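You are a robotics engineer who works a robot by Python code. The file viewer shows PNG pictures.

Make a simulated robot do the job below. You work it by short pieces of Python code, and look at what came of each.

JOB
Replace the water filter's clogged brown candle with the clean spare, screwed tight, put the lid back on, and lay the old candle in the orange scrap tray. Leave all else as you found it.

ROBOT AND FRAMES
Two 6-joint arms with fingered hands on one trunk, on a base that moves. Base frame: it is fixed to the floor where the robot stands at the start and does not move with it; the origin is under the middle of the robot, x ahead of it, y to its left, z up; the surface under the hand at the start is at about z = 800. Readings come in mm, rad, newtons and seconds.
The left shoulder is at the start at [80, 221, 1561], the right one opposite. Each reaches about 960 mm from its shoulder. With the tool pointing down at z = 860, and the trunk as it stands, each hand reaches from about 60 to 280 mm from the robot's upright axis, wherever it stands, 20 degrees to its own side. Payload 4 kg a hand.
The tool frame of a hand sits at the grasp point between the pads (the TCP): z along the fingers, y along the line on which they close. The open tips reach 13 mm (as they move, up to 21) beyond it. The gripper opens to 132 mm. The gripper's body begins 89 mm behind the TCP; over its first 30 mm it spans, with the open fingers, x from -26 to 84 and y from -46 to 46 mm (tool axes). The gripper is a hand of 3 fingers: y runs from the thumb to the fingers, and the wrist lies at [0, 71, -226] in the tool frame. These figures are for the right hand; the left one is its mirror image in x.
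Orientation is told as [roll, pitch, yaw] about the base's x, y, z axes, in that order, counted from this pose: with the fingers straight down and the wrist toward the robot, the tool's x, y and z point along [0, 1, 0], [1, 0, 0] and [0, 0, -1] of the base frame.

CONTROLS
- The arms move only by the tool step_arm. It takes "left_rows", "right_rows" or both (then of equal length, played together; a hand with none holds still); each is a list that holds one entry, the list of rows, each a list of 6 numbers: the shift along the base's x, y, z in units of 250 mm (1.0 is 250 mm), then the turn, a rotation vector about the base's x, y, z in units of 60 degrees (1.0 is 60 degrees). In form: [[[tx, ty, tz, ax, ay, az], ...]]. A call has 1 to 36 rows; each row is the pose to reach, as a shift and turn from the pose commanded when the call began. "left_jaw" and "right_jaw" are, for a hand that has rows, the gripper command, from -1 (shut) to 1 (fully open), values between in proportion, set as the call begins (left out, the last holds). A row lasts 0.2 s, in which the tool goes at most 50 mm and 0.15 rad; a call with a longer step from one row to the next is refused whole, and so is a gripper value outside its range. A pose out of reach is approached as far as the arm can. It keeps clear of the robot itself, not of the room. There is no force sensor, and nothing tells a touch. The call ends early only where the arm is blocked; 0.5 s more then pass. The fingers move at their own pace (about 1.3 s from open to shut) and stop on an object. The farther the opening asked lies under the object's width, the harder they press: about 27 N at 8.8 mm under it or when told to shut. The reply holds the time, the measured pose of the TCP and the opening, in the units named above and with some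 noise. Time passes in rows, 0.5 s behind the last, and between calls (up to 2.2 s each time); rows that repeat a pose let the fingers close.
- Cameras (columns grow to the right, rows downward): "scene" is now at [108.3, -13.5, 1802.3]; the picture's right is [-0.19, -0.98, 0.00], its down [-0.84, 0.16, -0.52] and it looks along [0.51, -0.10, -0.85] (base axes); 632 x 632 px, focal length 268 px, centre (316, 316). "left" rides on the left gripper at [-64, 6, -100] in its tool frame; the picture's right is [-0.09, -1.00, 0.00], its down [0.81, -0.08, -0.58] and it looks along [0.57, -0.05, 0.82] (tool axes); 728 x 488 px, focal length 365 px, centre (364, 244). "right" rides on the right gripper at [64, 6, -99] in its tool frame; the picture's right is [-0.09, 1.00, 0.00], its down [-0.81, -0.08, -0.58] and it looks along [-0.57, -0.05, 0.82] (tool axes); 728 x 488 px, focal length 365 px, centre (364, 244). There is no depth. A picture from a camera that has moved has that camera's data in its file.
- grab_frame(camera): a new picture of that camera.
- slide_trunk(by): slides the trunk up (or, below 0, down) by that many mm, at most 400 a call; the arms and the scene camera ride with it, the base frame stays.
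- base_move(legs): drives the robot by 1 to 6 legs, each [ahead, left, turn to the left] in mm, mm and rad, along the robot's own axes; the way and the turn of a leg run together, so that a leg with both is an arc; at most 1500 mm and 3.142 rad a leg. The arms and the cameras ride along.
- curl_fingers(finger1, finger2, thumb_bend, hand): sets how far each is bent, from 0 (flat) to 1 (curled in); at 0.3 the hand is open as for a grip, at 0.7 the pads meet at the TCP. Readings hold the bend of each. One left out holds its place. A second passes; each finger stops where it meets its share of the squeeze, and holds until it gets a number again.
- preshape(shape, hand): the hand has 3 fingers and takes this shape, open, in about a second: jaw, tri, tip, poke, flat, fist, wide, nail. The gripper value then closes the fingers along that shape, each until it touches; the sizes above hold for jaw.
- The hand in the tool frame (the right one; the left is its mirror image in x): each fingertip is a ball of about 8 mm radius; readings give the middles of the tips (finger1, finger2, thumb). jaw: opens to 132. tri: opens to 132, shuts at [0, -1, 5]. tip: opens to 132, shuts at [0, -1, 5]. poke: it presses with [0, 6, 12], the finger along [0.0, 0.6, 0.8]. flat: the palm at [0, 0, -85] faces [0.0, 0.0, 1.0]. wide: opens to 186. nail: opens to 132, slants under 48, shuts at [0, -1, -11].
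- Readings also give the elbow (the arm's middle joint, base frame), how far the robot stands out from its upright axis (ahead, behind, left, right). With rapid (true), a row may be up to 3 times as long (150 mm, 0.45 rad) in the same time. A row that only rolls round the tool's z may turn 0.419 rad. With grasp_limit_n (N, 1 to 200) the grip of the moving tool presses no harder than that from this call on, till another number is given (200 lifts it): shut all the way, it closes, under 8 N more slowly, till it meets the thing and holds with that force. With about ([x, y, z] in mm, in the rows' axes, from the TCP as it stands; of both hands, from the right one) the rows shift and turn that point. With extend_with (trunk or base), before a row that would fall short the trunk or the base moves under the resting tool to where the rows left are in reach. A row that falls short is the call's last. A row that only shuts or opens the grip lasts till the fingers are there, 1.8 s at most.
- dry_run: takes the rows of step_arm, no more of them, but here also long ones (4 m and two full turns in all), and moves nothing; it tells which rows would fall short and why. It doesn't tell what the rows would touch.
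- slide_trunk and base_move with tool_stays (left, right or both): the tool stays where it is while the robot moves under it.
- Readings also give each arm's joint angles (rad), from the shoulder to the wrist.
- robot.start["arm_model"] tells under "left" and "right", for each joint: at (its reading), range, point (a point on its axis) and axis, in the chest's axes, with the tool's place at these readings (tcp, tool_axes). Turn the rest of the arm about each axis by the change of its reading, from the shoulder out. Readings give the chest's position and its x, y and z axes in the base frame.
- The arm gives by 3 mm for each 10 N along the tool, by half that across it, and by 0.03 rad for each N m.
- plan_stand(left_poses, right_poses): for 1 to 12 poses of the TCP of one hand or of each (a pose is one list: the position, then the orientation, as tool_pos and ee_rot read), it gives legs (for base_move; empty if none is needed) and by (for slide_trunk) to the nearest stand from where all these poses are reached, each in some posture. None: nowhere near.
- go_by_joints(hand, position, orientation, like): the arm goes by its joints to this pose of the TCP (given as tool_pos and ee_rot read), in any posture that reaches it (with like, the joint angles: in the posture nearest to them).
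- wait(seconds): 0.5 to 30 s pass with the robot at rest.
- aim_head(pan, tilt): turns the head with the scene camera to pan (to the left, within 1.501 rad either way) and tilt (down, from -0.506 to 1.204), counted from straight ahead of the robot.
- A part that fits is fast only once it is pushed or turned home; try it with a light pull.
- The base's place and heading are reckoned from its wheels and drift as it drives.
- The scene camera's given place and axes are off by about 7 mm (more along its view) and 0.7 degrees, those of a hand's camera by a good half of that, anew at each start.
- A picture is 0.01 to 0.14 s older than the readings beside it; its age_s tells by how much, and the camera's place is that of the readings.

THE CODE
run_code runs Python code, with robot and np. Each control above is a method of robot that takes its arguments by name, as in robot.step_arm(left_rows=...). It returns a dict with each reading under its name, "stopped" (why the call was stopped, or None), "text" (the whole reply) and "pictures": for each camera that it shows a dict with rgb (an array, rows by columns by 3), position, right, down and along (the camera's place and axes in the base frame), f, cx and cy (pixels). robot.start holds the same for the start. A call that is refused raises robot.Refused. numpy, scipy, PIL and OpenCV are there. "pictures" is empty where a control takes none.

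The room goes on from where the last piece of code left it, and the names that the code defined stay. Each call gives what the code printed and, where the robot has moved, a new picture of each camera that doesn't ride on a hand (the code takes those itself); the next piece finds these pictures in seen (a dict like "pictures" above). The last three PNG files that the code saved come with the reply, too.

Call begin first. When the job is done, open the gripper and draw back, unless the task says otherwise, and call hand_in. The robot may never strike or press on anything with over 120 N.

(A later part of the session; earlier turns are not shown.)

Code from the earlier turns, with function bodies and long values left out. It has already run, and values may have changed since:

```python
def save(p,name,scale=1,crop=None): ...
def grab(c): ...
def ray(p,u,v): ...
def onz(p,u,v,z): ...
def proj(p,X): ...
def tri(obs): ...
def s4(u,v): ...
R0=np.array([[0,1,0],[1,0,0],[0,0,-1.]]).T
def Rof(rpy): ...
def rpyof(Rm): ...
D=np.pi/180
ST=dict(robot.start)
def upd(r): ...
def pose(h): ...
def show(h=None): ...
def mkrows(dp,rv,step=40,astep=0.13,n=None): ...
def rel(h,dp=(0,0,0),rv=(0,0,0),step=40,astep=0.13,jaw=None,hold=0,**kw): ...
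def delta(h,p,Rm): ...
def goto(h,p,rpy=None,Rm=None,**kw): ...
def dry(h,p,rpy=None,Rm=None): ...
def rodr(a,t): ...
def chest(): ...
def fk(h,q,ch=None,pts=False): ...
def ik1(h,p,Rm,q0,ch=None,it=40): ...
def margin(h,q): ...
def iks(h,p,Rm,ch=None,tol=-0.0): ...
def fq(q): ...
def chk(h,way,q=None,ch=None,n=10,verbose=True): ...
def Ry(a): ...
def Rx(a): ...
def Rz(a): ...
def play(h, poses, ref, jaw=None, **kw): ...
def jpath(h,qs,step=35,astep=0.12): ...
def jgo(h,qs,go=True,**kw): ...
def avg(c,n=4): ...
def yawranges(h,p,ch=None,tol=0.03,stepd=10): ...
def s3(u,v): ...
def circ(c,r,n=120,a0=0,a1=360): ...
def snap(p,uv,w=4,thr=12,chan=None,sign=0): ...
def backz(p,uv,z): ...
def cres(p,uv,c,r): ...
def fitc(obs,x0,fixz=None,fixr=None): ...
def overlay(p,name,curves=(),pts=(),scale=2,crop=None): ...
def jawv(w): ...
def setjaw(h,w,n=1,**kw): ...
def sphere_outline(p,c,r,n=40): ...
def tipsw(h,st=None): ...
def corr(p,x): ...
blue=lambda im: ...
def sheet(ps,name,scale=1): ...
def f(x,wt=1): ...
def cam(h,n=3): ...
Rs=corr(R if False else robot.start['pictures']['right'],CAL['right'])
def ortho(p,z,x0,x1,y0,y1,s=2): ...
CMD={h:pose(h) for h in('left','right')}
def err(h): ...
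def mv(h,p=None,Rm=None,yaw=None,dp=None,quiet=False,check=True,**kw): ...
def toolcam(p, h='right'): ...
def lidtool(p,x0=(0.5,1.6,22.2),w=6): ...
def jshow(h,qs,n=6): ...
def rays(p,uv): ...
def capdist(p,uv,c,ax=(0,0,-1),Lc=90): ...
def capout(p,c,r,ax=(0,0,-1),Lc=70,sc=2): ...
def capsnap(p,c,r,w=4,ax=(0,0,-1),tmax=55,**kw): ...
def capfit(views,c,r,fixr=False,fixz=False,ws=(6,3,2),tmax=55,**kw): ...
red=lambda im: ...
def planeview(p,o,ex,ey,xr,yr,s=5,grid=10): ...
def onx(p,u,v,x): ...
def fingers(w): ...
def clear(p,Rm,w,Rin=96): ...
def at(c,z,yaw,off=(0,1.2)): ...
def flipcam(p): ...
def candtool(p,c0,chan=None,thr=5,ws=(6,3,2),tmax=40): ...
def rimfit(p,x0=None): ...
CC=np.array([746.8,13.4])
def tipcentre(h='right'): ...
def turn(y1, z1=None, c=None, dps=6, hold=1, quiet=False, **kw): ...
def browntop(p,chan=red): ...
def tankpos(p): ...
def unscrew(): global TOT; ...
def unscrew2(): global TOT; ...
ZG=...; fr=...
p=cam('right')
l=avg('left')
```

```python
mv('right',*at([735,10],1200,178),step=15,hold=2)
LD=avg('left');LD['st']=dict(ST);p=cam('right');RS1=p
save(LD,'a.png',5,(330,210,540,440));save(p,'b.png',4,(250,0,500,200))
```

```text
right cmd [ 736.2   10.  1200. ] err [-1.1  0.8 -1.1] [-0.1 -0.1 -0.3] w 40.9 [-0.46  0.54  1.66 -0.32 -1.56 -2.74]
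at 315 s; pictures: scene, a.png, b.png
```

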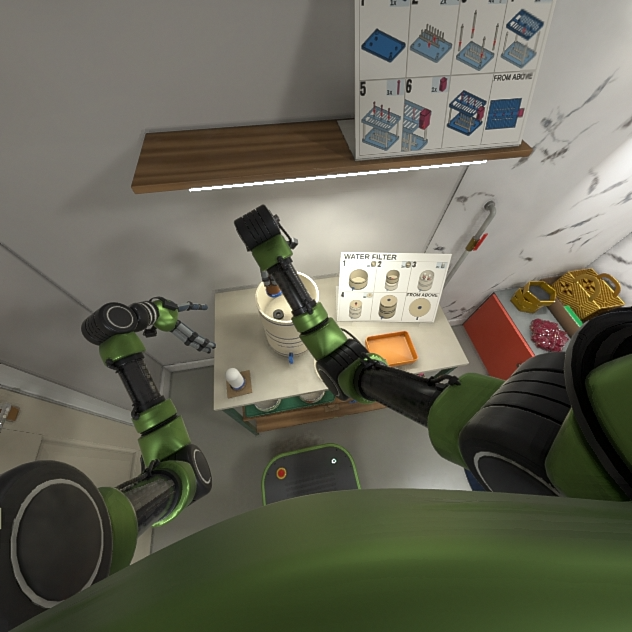

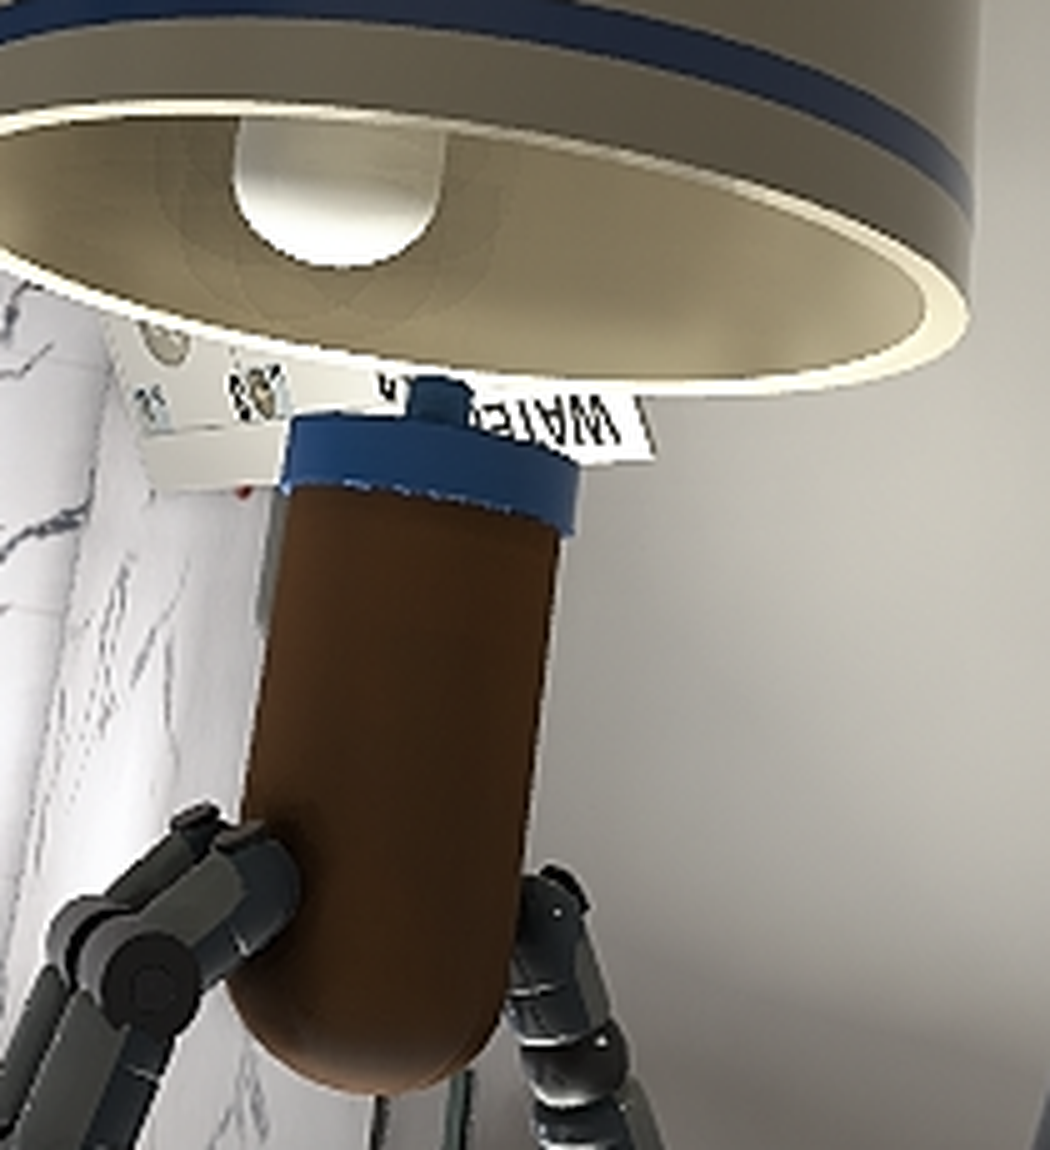

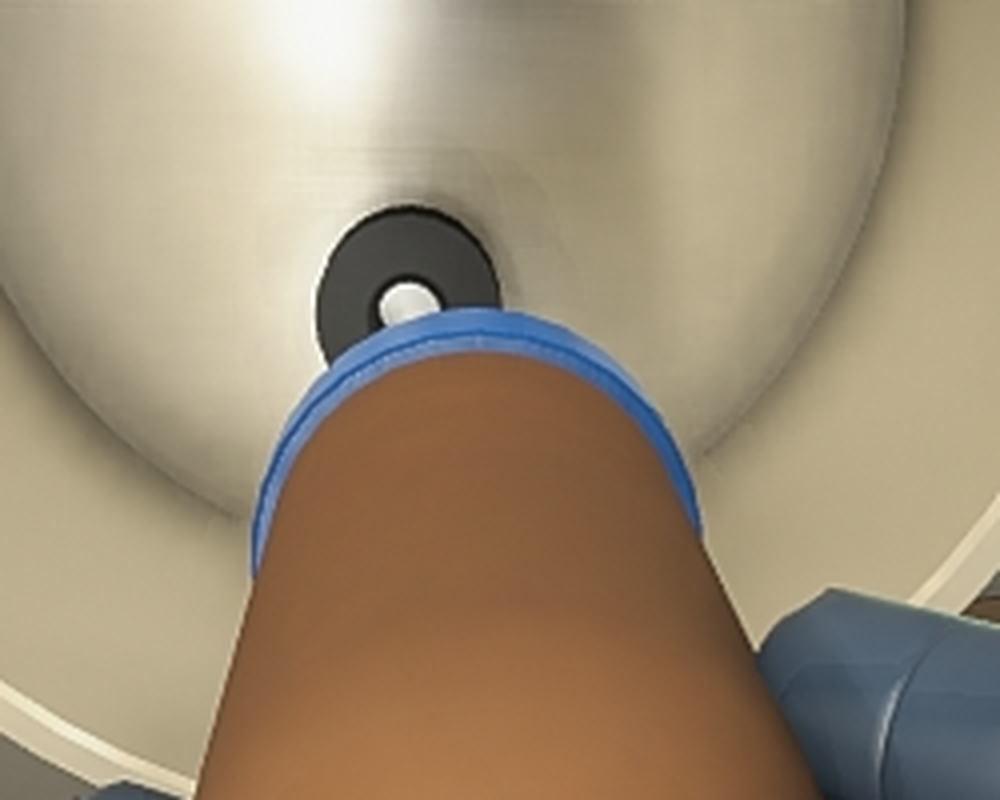

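```python
pp,RR=pose('right')
v=pp-LD['position'];v[2]=0;v/=np.linalg.norm(v);ex=np.array([-v[1],v[0],0])
save({'rgb':planeview(LD,pp,ex,np.array([0,0,-1.]),(-60,60),(-40,130),6)},'a.png')
mv('right',*at([735,40],1200,178),step=15,hold=2);RS2=cam('right');print(rimfit(RS2)[:2],rimfit(RS1)[:2])
mv('right',*at([700,0],1200,165),step=15,hold=2);RS3=cam('right');print(rimfit(RS3)[:2])
sheet([RS2,RS3],'b.png')
```

```text
right cmd [ 736.2   40.  1200. ] err [1.  0.  0.7] [-0.2  0.  -0.4] w 41.0 [-0.51  0.57  1.60 -0.35 -1.55 -2.69]
(array([ 739.1,  -28.2, 1080.4]), np.float64(0.04)) (array([ 739.5,  -27.3, 1080.3]), np.float64(0.11))
right cmd [ 701.2   -0.3 1200. ] err [-0.1  0.7  0.4] [ 0.2 -0.1 -0.2] w 41.0 [-0.50  0.48  1.76 -0.46 -1.68 -2.56]
(array([ 739.8,  -28.9, 1079.8]), np.float64(0.19))
at 317 s; pictures: scene, a.png, b.png
```

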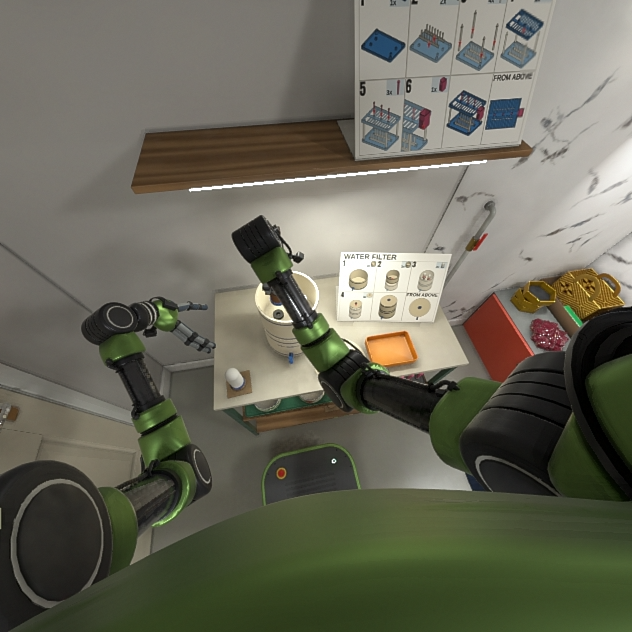

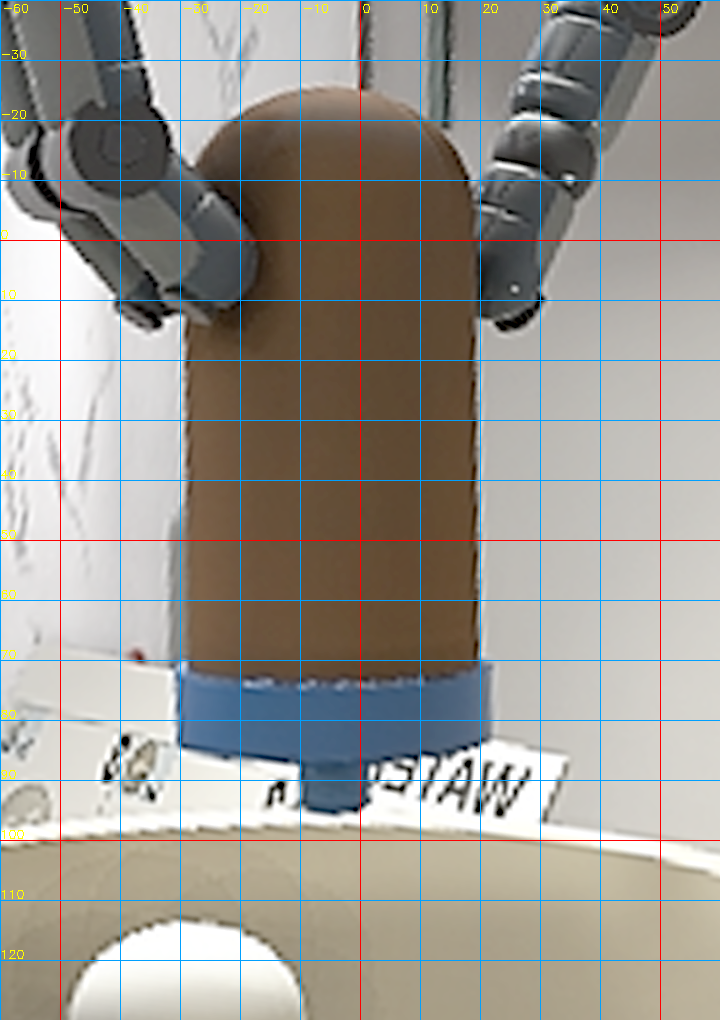

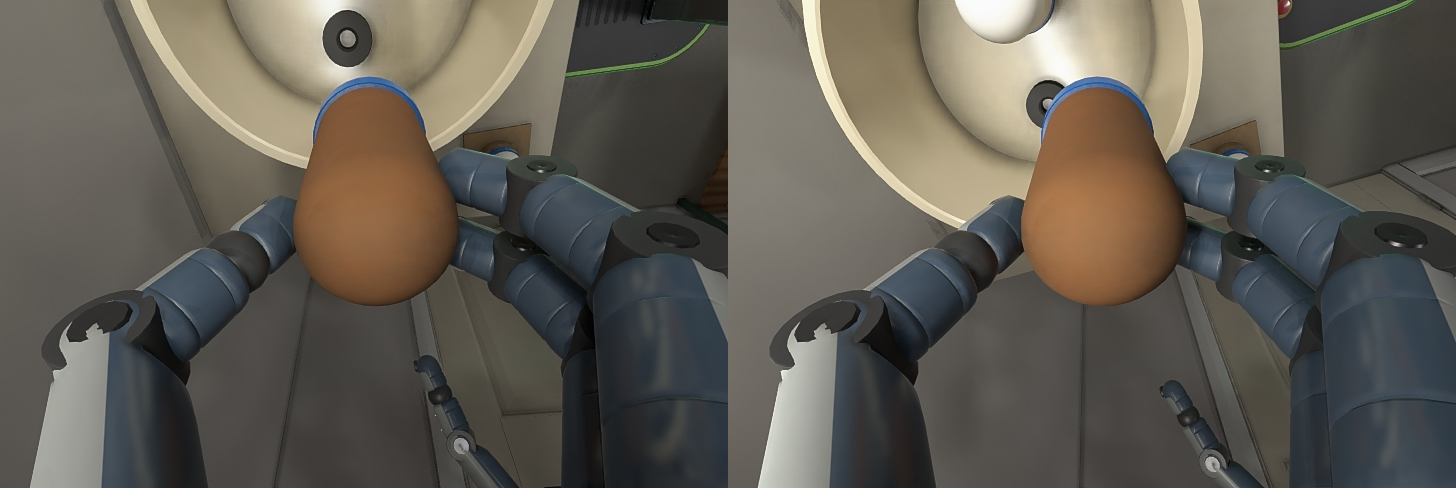

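```python
c0,Rc0=chest()
for dz in(0,-120):
  for al in(30,45):
    for az in(0,20):
        Rm=Rz(az)@Rx(-(90-al))@Rz(180)@R0
        for z in(830,950):
            qs=iks('right',[583,-375,z],Rm,(c0+[0,0,dz],Rc0))
            print(dz,al,az,z,[(fq(q),round(float(margin('right',q).min()),2)) for q in qs])
chk('right',[([620,-170,1200],Rz(160)@R0),([590,-330,1100],Rx(-20)@Rz(160)@R0),([583,-375,1000],Rx(-45)@Rz(180)@R0)])
```

```text
0 30 0 830 [('[-0.13  0.14  0.71 -1.67 -0.84 -2.16]', 0.68), ('[-0.13  0.14  0.71  1.47  0.84  0.98]', 0.68)]
0 30 0 950 [('[-0.13 -0.09  1.41 -1.26 -0.89 -2.78]', 0.22), ('[-0.13 -0.09  1.41  1.88  0.89  0.36]', 0.98)]
0 30 20 830 [('[-0.02 -0.06  0.96 -2.04 -0.49 -2.08]', 0.83), ('[-0.02 -0.06  0.96  1.11  0.49  1.07]', 0.93)]
0 30 20 950 [('[-0.02 -0.26  1.57 -1.22 -0.46 -2.98]', 0.02), ('[-0.02 -0.26  1.57  1.92  0.46  0.16]', 0.89)]
0 45 0 830 [('[-0.02  0.00  1.07 -1.27 -0.62 -2.49]', 0.51), ('[-0.02  0.00  1.07  1.87  0.62  0.65]', 0.99)]
0 45 0 950 [('[-0.02 -0.14  1.60  2.28  0.81  0.12]', 0.59)]
0 45 20 830 [('[ 0.10 -0.13  1.21 -1.15 -0.23 -2.87]', 0.13), ('[ 0.11 -0.13  1.21  1.99  0.23  0.27]', 0.87)]
0 45 20 950 [('[ 0.11 -0.27  1.71 -0.44 -0.50  2.66]', 0.34), ('[ 0.11 -0.27  1.71  2.70  0.50 -0.48]', 0.16)]
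-120 30 0 830 [('[-0.13 -0.09  1.41 -1.26 -0.89 -2.78]', 0.22), ('[-0.13 -0.09  1.41  1.88  0.89  0.36]', 0.98)]
-120 30 0 950 [('[-0.13 -0.15  1.83  2.11  1.03 -0.03]', 0.74)]
-120 30 20 830 [('[-0.02 -0.26  1.57 -1.22 -0.46 -2.98]', 0.02), ('[-0.02 -0.26  1.57  1.92  0.46  0.16]', 0.89)]
-120 30 20 950 [('[-0.02 -0.33  1.98 -0.75 -0.66  2.76]', 0.24), ('[-0.02 -0.33  1.98  2.39  0.66 -0.38]', 0.47)]
-120 45 0 830 [('[-0.02 -0.14  1.60  2.28  0.81  0.12]', 0.59)]
-120 45 0 950 [('[-0.02 -0.15  1.96 -0.68 -1.06  2.96]', 0.04), ('[-0.02 -0.15  1.96  2.46  1.06 -0.18]', 0.4)]
-120 45 20 830 [('[ 0.11 -0.27  1.71 -0.44 -0.50  2.66]', 0.34), ('[ 0.11 -0.27  1.71  2.70  0.50 -0.48]', 0.16)]
-120 45 20 950 [('[ 0.11 -0.29  2.08 -0.28 -0.83  2.47]', 0.49), ('[ 0.11 -0.29  2.08  2.86  0.83 -0.67]', 0.0)]
[ 620. -170. 1200.] True [-0.20  0.19  2.20 -0.35 -1.76 -2.77] min margin 0.23 j6
[ 590. -330. 1100.] True [ 0.03 -0.07  2.11 -0.49 -1.30 -3.00] min margin 0.00 j6
[ 583. -375. 1000.] True [-0.02 -0.16  1.76 -0.77 -0.91 -3.16] min margin -0.16 j6
at 317 s; pictures: none, as the robot has not moved
```

```python
W=[([620,-170,1200],Rz(155)@R0),([570,-400,1100],Rz(125)@R0),([560,-470,1060],Rz(125)@R0)]
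q,w=chk('right',W)
if w>0:
    for p,Rm in W[:2]: mv('right',p,Rm,step=30)
    mv('right',hold=1);T1=cam('right')
    mv('right',*W[2],step=30,hold=2);T2=cam('right')
    print(candtool(T2,[0,1,-2.8],red,tmax=1)[:2])
    save(T1,'a.png',2);save(T2,'b.png',2)
```

```text
[ 620. -170. 1200.] True [-0.22  0.20  2.19 -0.41 -1.78 -2.70] min margin 0.22 j5
[ 570. -400. 1100.] True [ 0.34  0.02  2.07 -0.38 -1.50 -2.62] min margin 0.25 j5
[ 560. -470. 1060.] True [ 0.53  0.03  1.93 -0.28 -1.33 -2.73] min margin 0.27 j6
right cmd [ 620. -170. 1200.] err [ 0.6  0.5 -0.2] [ 0.3  0.  -0.2] w 41.0 [-0.22  0.19  2.20 -0.41 -1.79 -2.70]
right cmd [ 570. -400. 1100.] err [ 0.6 -1.1  0.6] [ 0.1 -0.2 -0.1] w 40.6 [ 0.35  0.01  2.09 -0.37 -1.50 -2.62]
right cmd [ 570. -400. 1100.] err [ 0.6 -1.1  0.5] [ 0.1 -0.2 -0.1] w 39.7 [ 0.35  0.01  2.09 -0.37 -1.50 -2.62]
right cmd [ 560. -470. 1060.] err [-1.5  0.  -1.4] [ 0.2 -0.2  0. ] w 39.7 [ 0.54  0.02  1.95 -0.27 -1.33 -2.74]
(array([ 0.6,  0.2, -2.9]), np.float64(0.13))
at 324 s; pictures: scene, a.png, b.png
```

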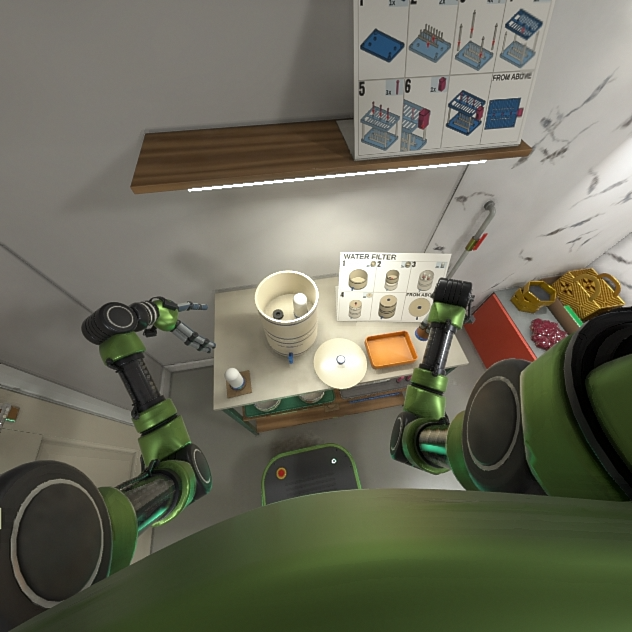

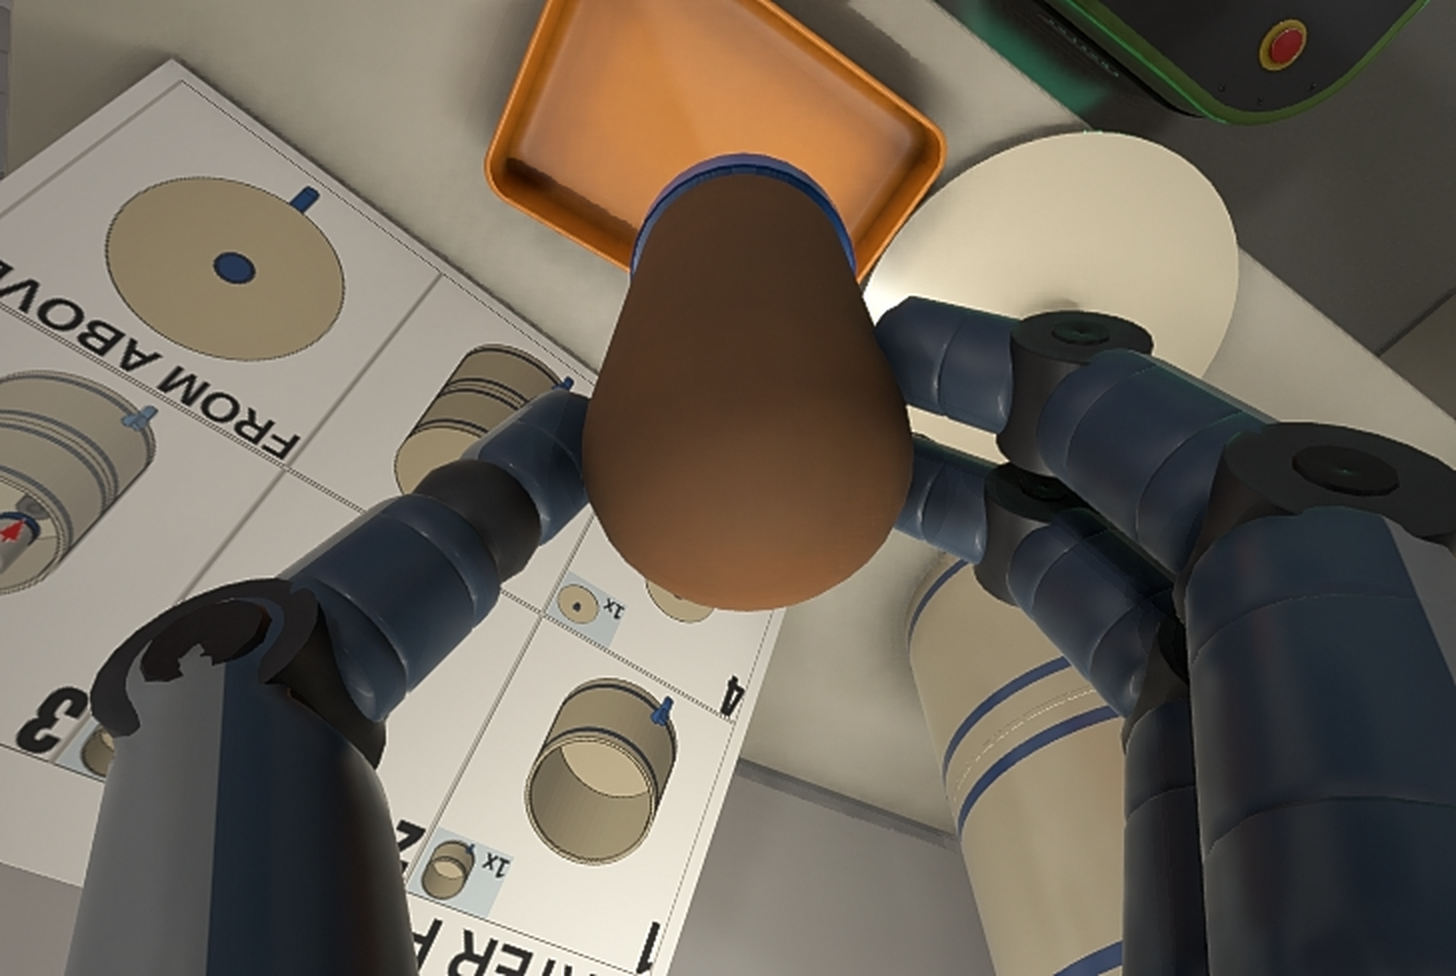

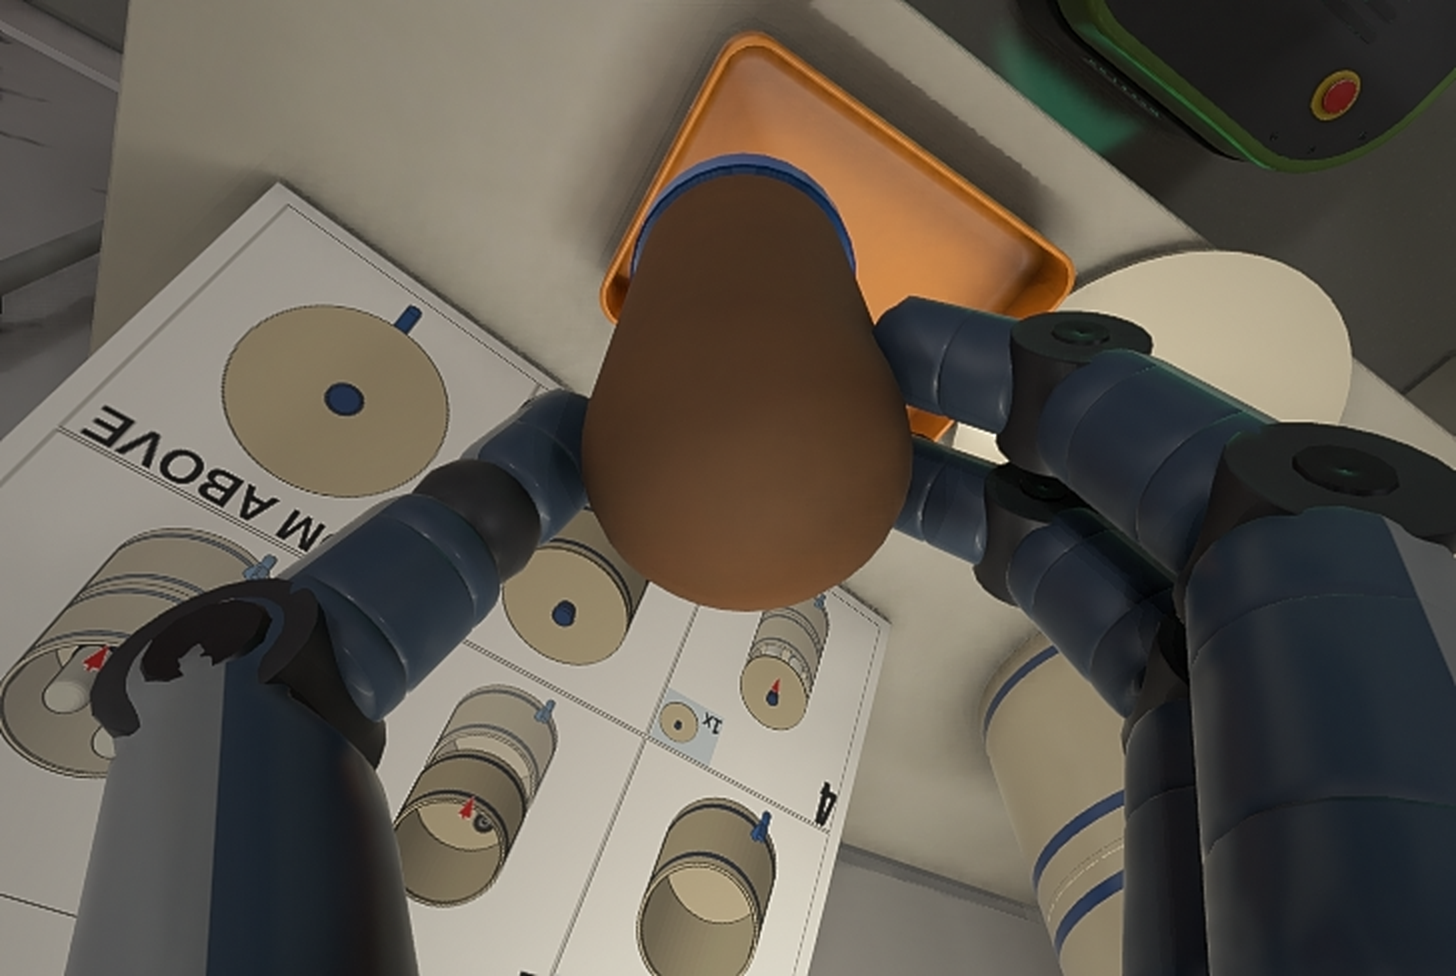

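```python
print(tri([(T1,487/2,172/2),(T2,601/2,300/2)]),tri([(T1,946/2,148/2),(T2,1074/2,273/2)]))
print('card corner',tri([(T1,174/2,59/2),(T2,278/2,183/2)]))
print(tri([(T1,487/2,172/2),(T2,601/2,300/2),(Rs,590/1.5,526/1.5)]),tri([(T1,946/2,148/2),(T2,1074/2,273/2),(Rs,344/1.5,312/1.5)]))
z=836
ims=[planeview(p,np.array([0,0,z]),np.array([0,-1.,0]),np.array([-1.,0,0]),(300,520),(-670,-490),3,grid=20) for p in(T1,T2,Rs,Rs)]
sheet([{'rgb':i} for i in ims[:3]],'a.png')
```

```text
(array([ 638.4, -491.6,  838.9]), [array([-1. ,  0.9]), array([ 1. , -0.9])]) (array([ 525.6, -313.1,  833.3]), [array([-0.3,  0.3]), array([ 0.3, -0.3])])
card corner (array([ 673.2, -638. ,  807.1]), [array([-1.3,  0.8]), array([ 1.3, -0.9])])
(array([ 639.7, -491.9,  837.3]), [array([-1.3,  1.7]), array([ 0.4, -0.5]), array([-1.3, -0.5])]) (array([ 525.5, -315.8,  838.9]), [array([-1. , -0.2]), array([0.6, 0.3]), array([-0.4, -0.3])])
at 324 s; pictures: a.png
```

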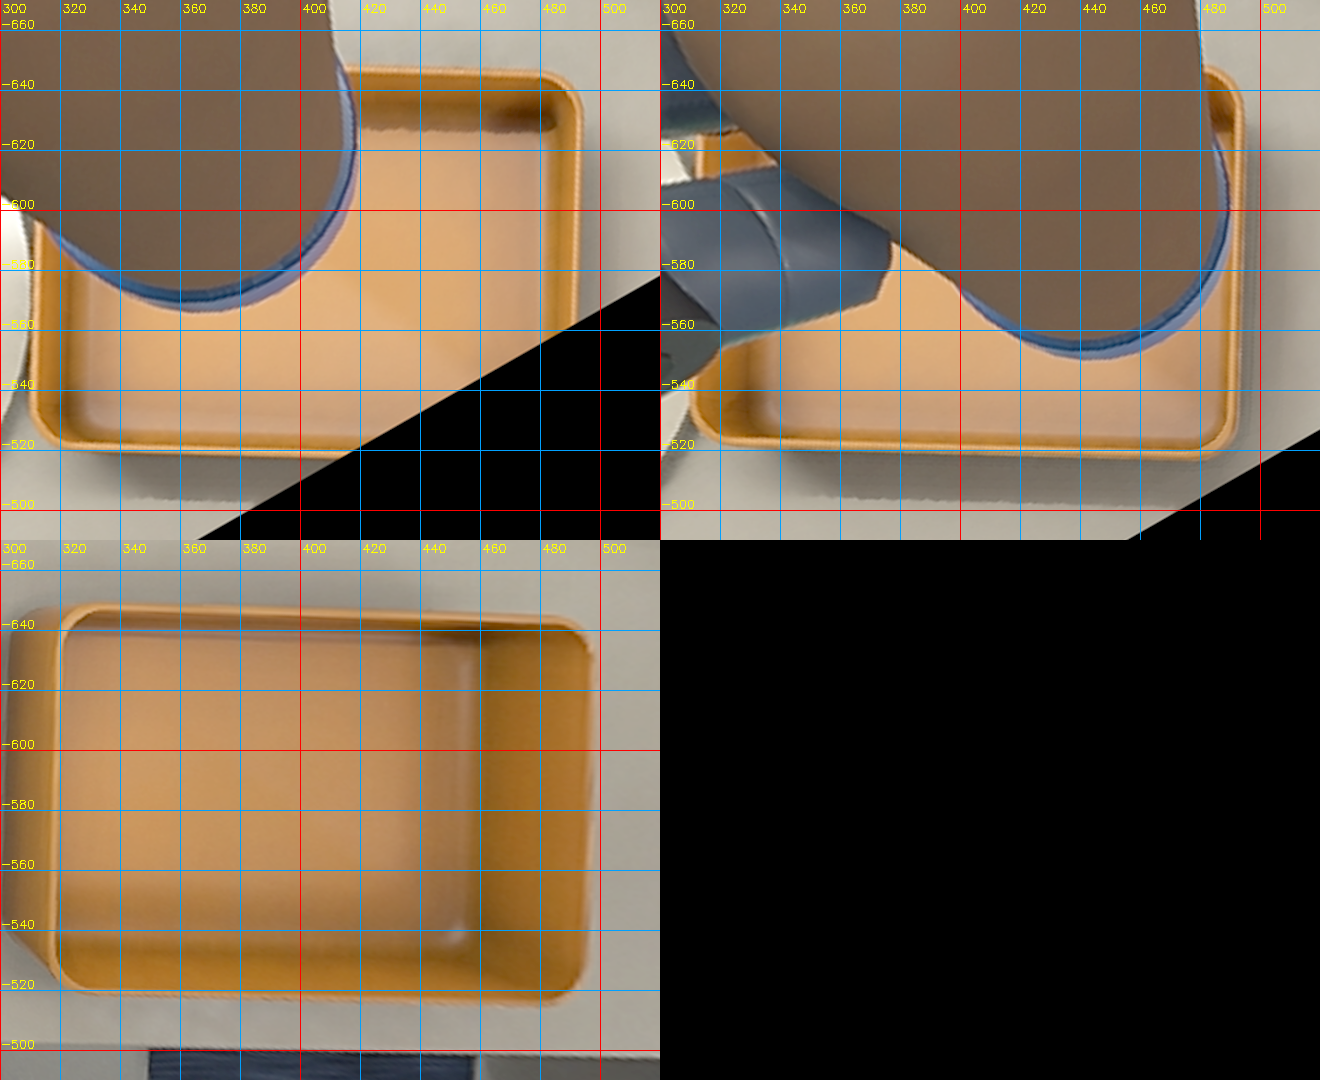

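```python
RT=Rz(-1.5)@Rx(-45)@Rz(180)@R0
W=[([575,-410,1020],Rz(135)@R0),([582,-400,960],Rz(-20)@Rx(-35)@Rz(180)@R0),([585,-402,915],RT),([585,-404,886],RT)]
q,w=chk('right',W+[([585.5,-376,830],RT)])
if w>0:
    for p,Rm in W: mv('right',p,Rm,step=15,astep=.08)
    p=cam('right');l=avg('left');s=avg('scene')
    save(p,'a.png',1.5);save(l,'b.png',6,(220,100,380,240));save(s,'c.png',8,(340,300,450,400))
```

```text
[ 575. -410. 1020.] True [ 0.39 -0.04  1.89 -0.27 -1.21 -2.74] min margin 0.26 j6
[ 582. -400.  960.] True [ 0.09 -0.02  1.58 -0.76 -1.03 -2.89] min margin 0.12 j6
[ 585. -402.  915.] True [ 0.06 -0.09  1.45 -0.93 -0.71 -2.94] min margin 0.06 j6
[ 585. -404.  886.] True [ 0.06 -0.06  1.32 -1.02 -0.65 -2.83] min margin 0.07 j6
[ 586. -376.  830.] True [-0.02  0.03  1.04 -1.27 -0.64 -2.47] min margin 0.21 j6
right cmd [ 575. -410. 1020.] err [0.5 0.3 0.7] [-0.  -0.2 -0.4] w 39.7 [ 0.40 -0.05  1.91 -0.26 -1.21 -2.74]
right cmd [ 582. -400.  960.] err [1.  1.3 0.5] [ 0.2 -0.3 -0.1] w 39.8 [ 0.09 -0.04  1.60 -0.76 -1.03 -2.88]
right cmd [ 585. -402.  915.] err [ 0.4  0.9 -0.4] [-0.1  0.2 -0.2] w 39.8 [ 0.05 -0.10  1.46 -0.93 -0.71 -2.94]
right cmd [ 585. -404.  886.] err [ 2.1  1.3 -2.5] [-0.1  0.2 -0.2] w 39.8 [ 0.06 -0.07  1.33 -1.03 -0.65 -2.81]
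at 330 s; pictures: scene, a.png, b.png, c.png
```

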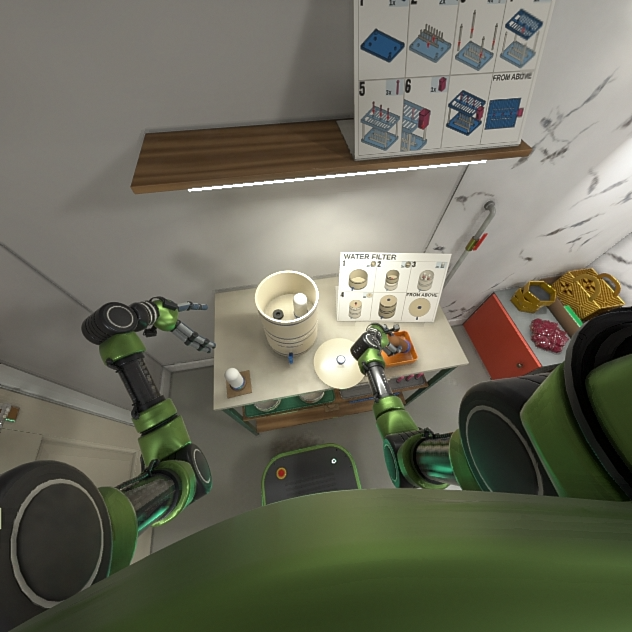

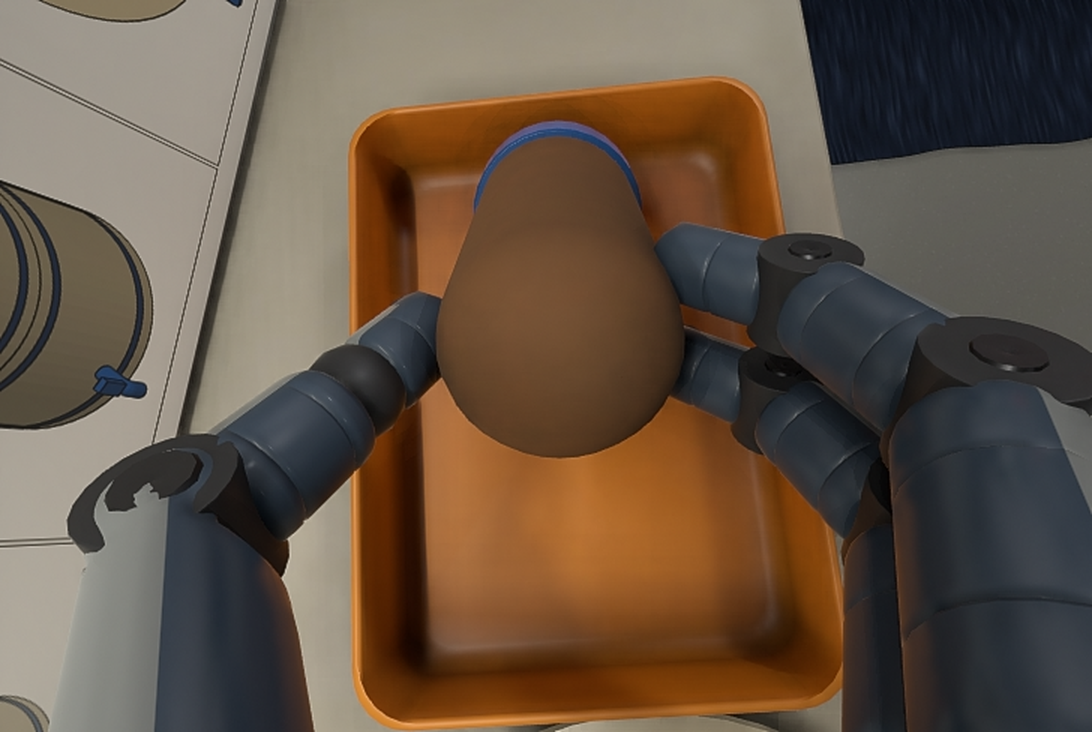

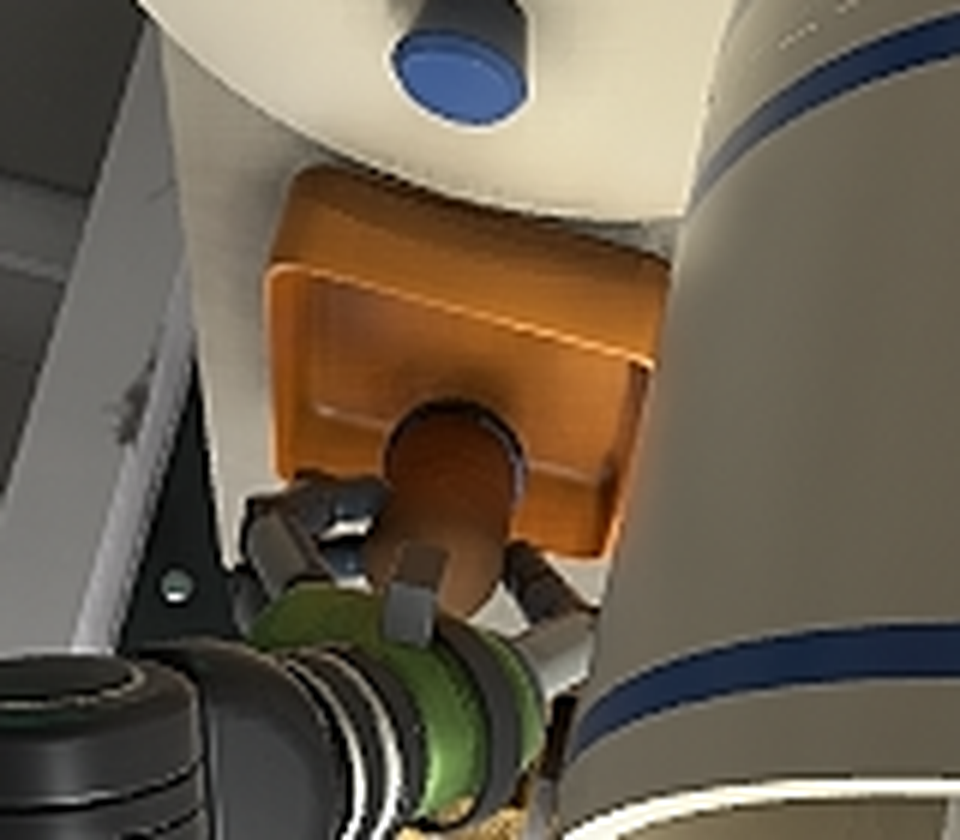

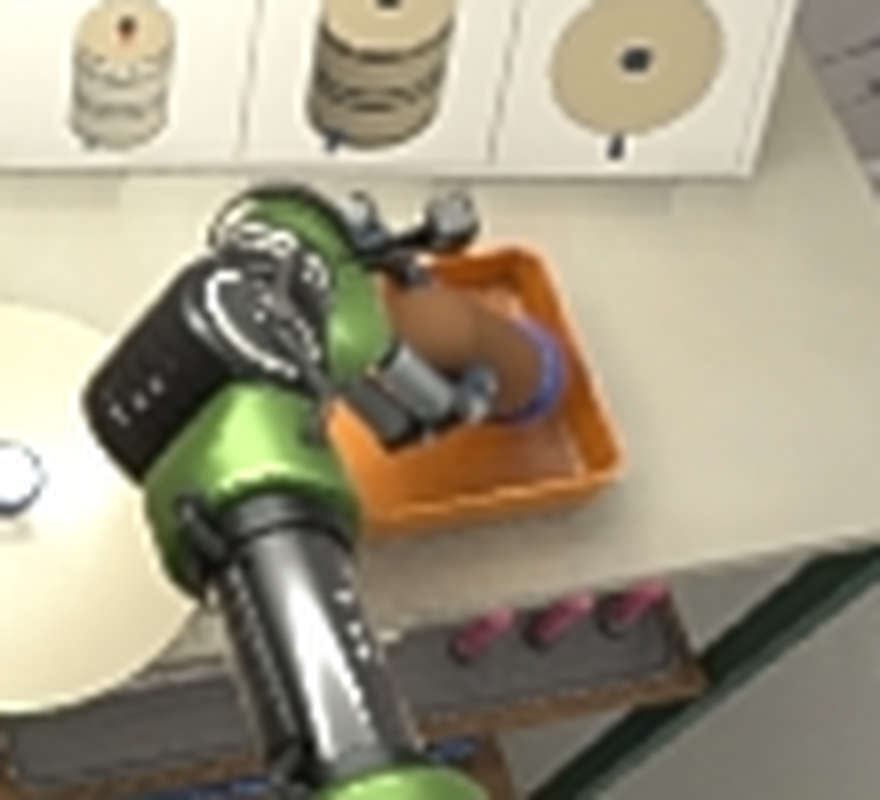

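```python
def arc(a):
    yE=-443-15*(45-a)/45
    return [585,yE+82*np.cos(a*D)-26*np.sin(a*D),803.5+82*np.sin(a*D)+26*np.cos(a*D)]
ims=[]
for a in(45,40,35,29):
    mv('right',arc(a),step=3);ims.append(cam('right',2))
sheet(ims,'a.png');save(avg('scene'),'c.png',8,(340,300,450,400));print(ST['right_fingertips'])
```

```text
right cmd [ 585.  -403.4  879.9] err [-0.1  1.7  0.7] [-0.1  0.1 -0.2] w 39.8 [ 0.06 -0.07  1.31 -1.04 -0.65 -2.79]
right cmd [ 585.  -398.6  876.1] err [1.3 0.5 0.8] [-0.4  0.1 -0.2] w 40.1 [ 0.04 -0.06  1.30 -1.07 -0.66 -2.77]
right cmd [ 585.  -394.1  871.8] err [0.4 1.9 2.3] [-0.5  0.1 -0.2] w 40.2 [ 0.03 -0.06  1.28 -1.09 -0.66 -2.74]
right cmd [ 585.  -389.2  866. ] err [0.3 1.1 4. ] [-0.8  0.1 -0.1] w 40.5 [ 0.01 -0.05  1.25 -1.11 -0.67 -2.70]
[[11.2, 26.6, 2.6], [-11.8, 25.0, 4.6], [0.3, -28.7, 4.4]]
at 334 s; pictures: scene, a.png, c.png
```

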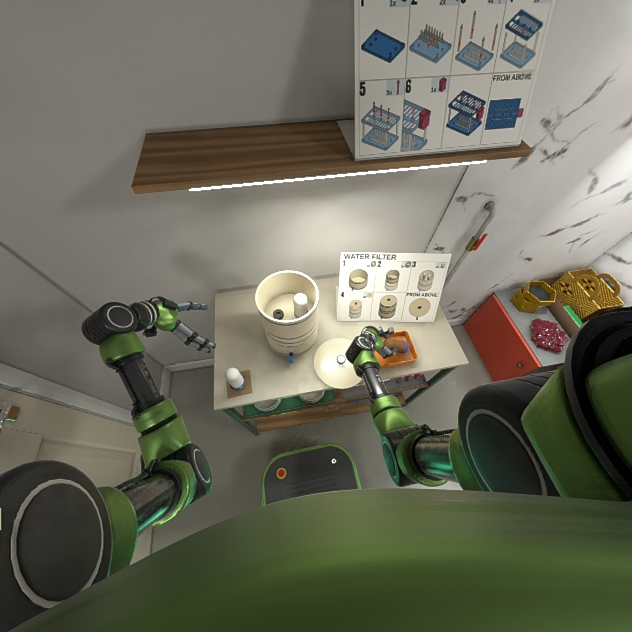

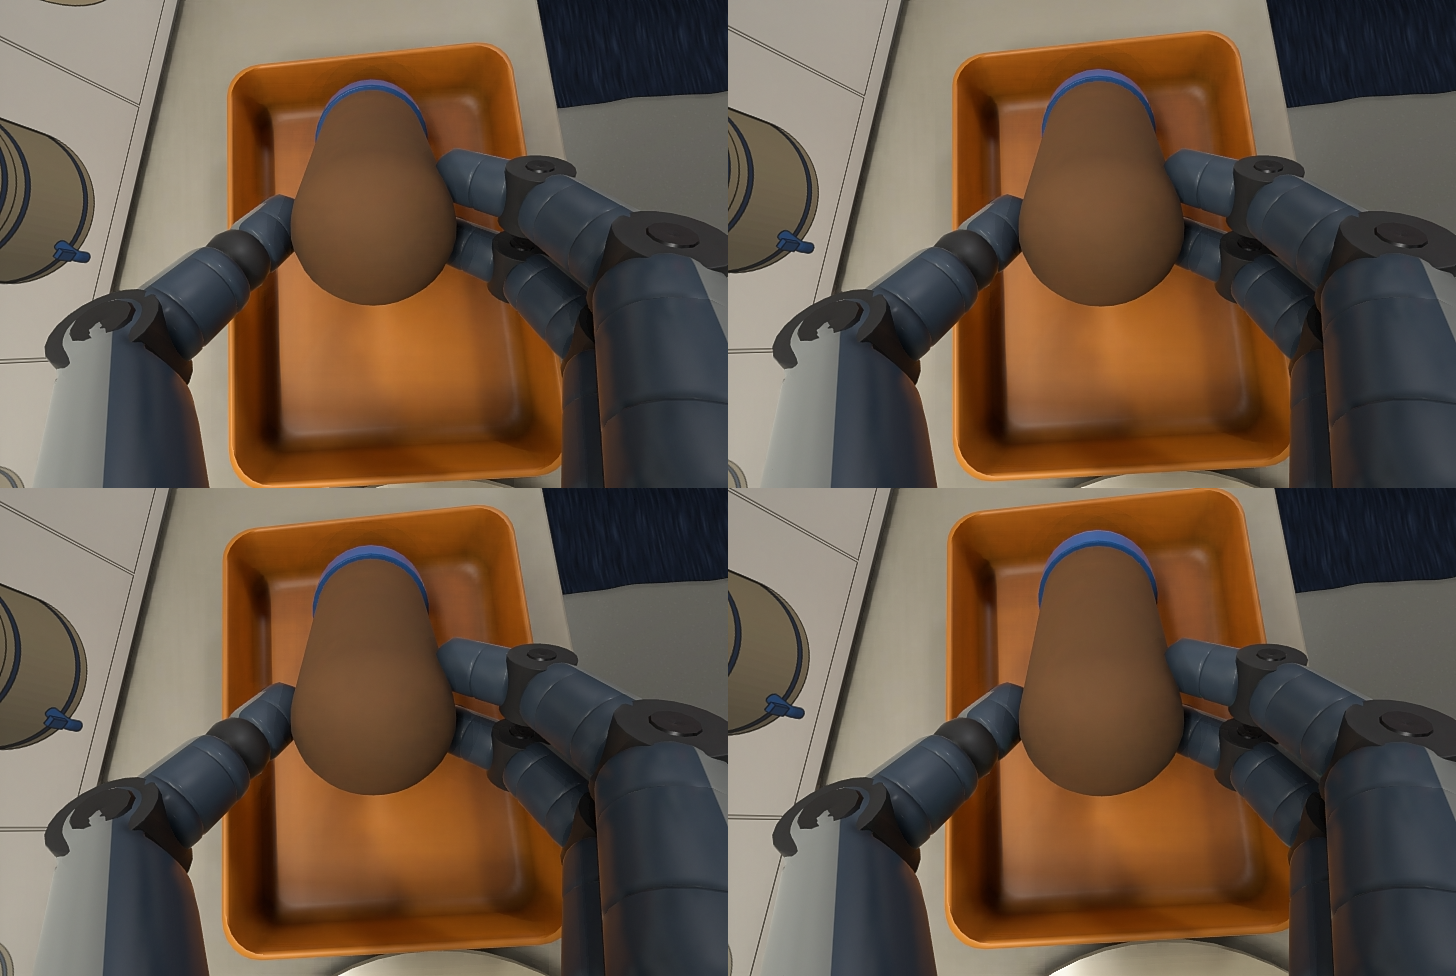

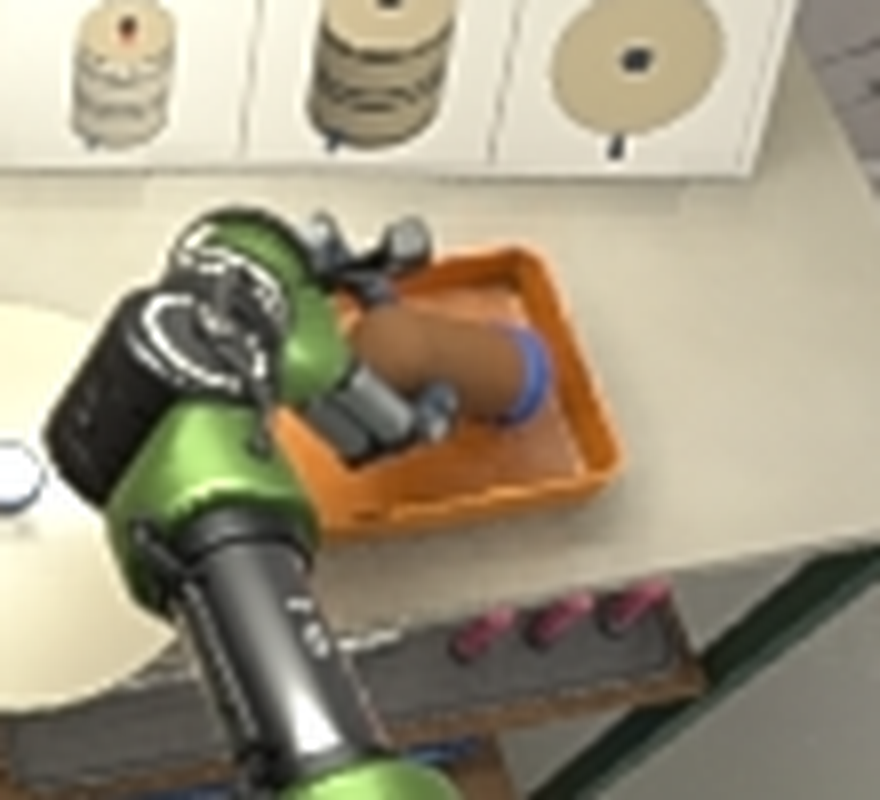

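```python
ims=[]
mv('right',arc(29),hold=3,grasp_limit_n=12);ims.append(cam('right',2))
for a in(23,17,11):
    mv('right',arc(a),step=3);ims.append(cam('right',2))
sheet(ims,'a.png');save(avg('scene'),'c.png',8,(340,300,450,400));print(ST['right_fingertips'])
```

```text
right cmd [ 585.  -389.2  866. ] err [0.2 2.1 1.5] [-0.4  0.1 -0.2] w 40.8 [ 0.01 -0.05  1.25 -1.11 -0.67 -2.70]
right cmd [ 585.  -385.   859.5] err [0.8 1.  1.1] [-0.4  0.2 -0.2] w 40.8 [ 0.00 -0.04  1.22 -1.14 -0.67 -2.66]
right cmd [ 585.  -381.5  852.3] err [-0.3  1.   1.6] [-0.5  0.2 -0.3] w 40.7 [-0.01 -0.03  1.18 -1.17 -0.67 -2.62]
right cmd [ 585.  -378.8  844.7] err [-0.4  1.3  0.8] [-0.5  0.2 -0.3] w 40.7 [-0.02 -0.02  1.15 -1.20 -0.67 -2.57]
[[11.9, 28.0, 3.9], [-12.5, 27.3, 4.3], [0.3, -30.3, 3.8]]
at 339 s; pictures: scene, a.png, c.png
```

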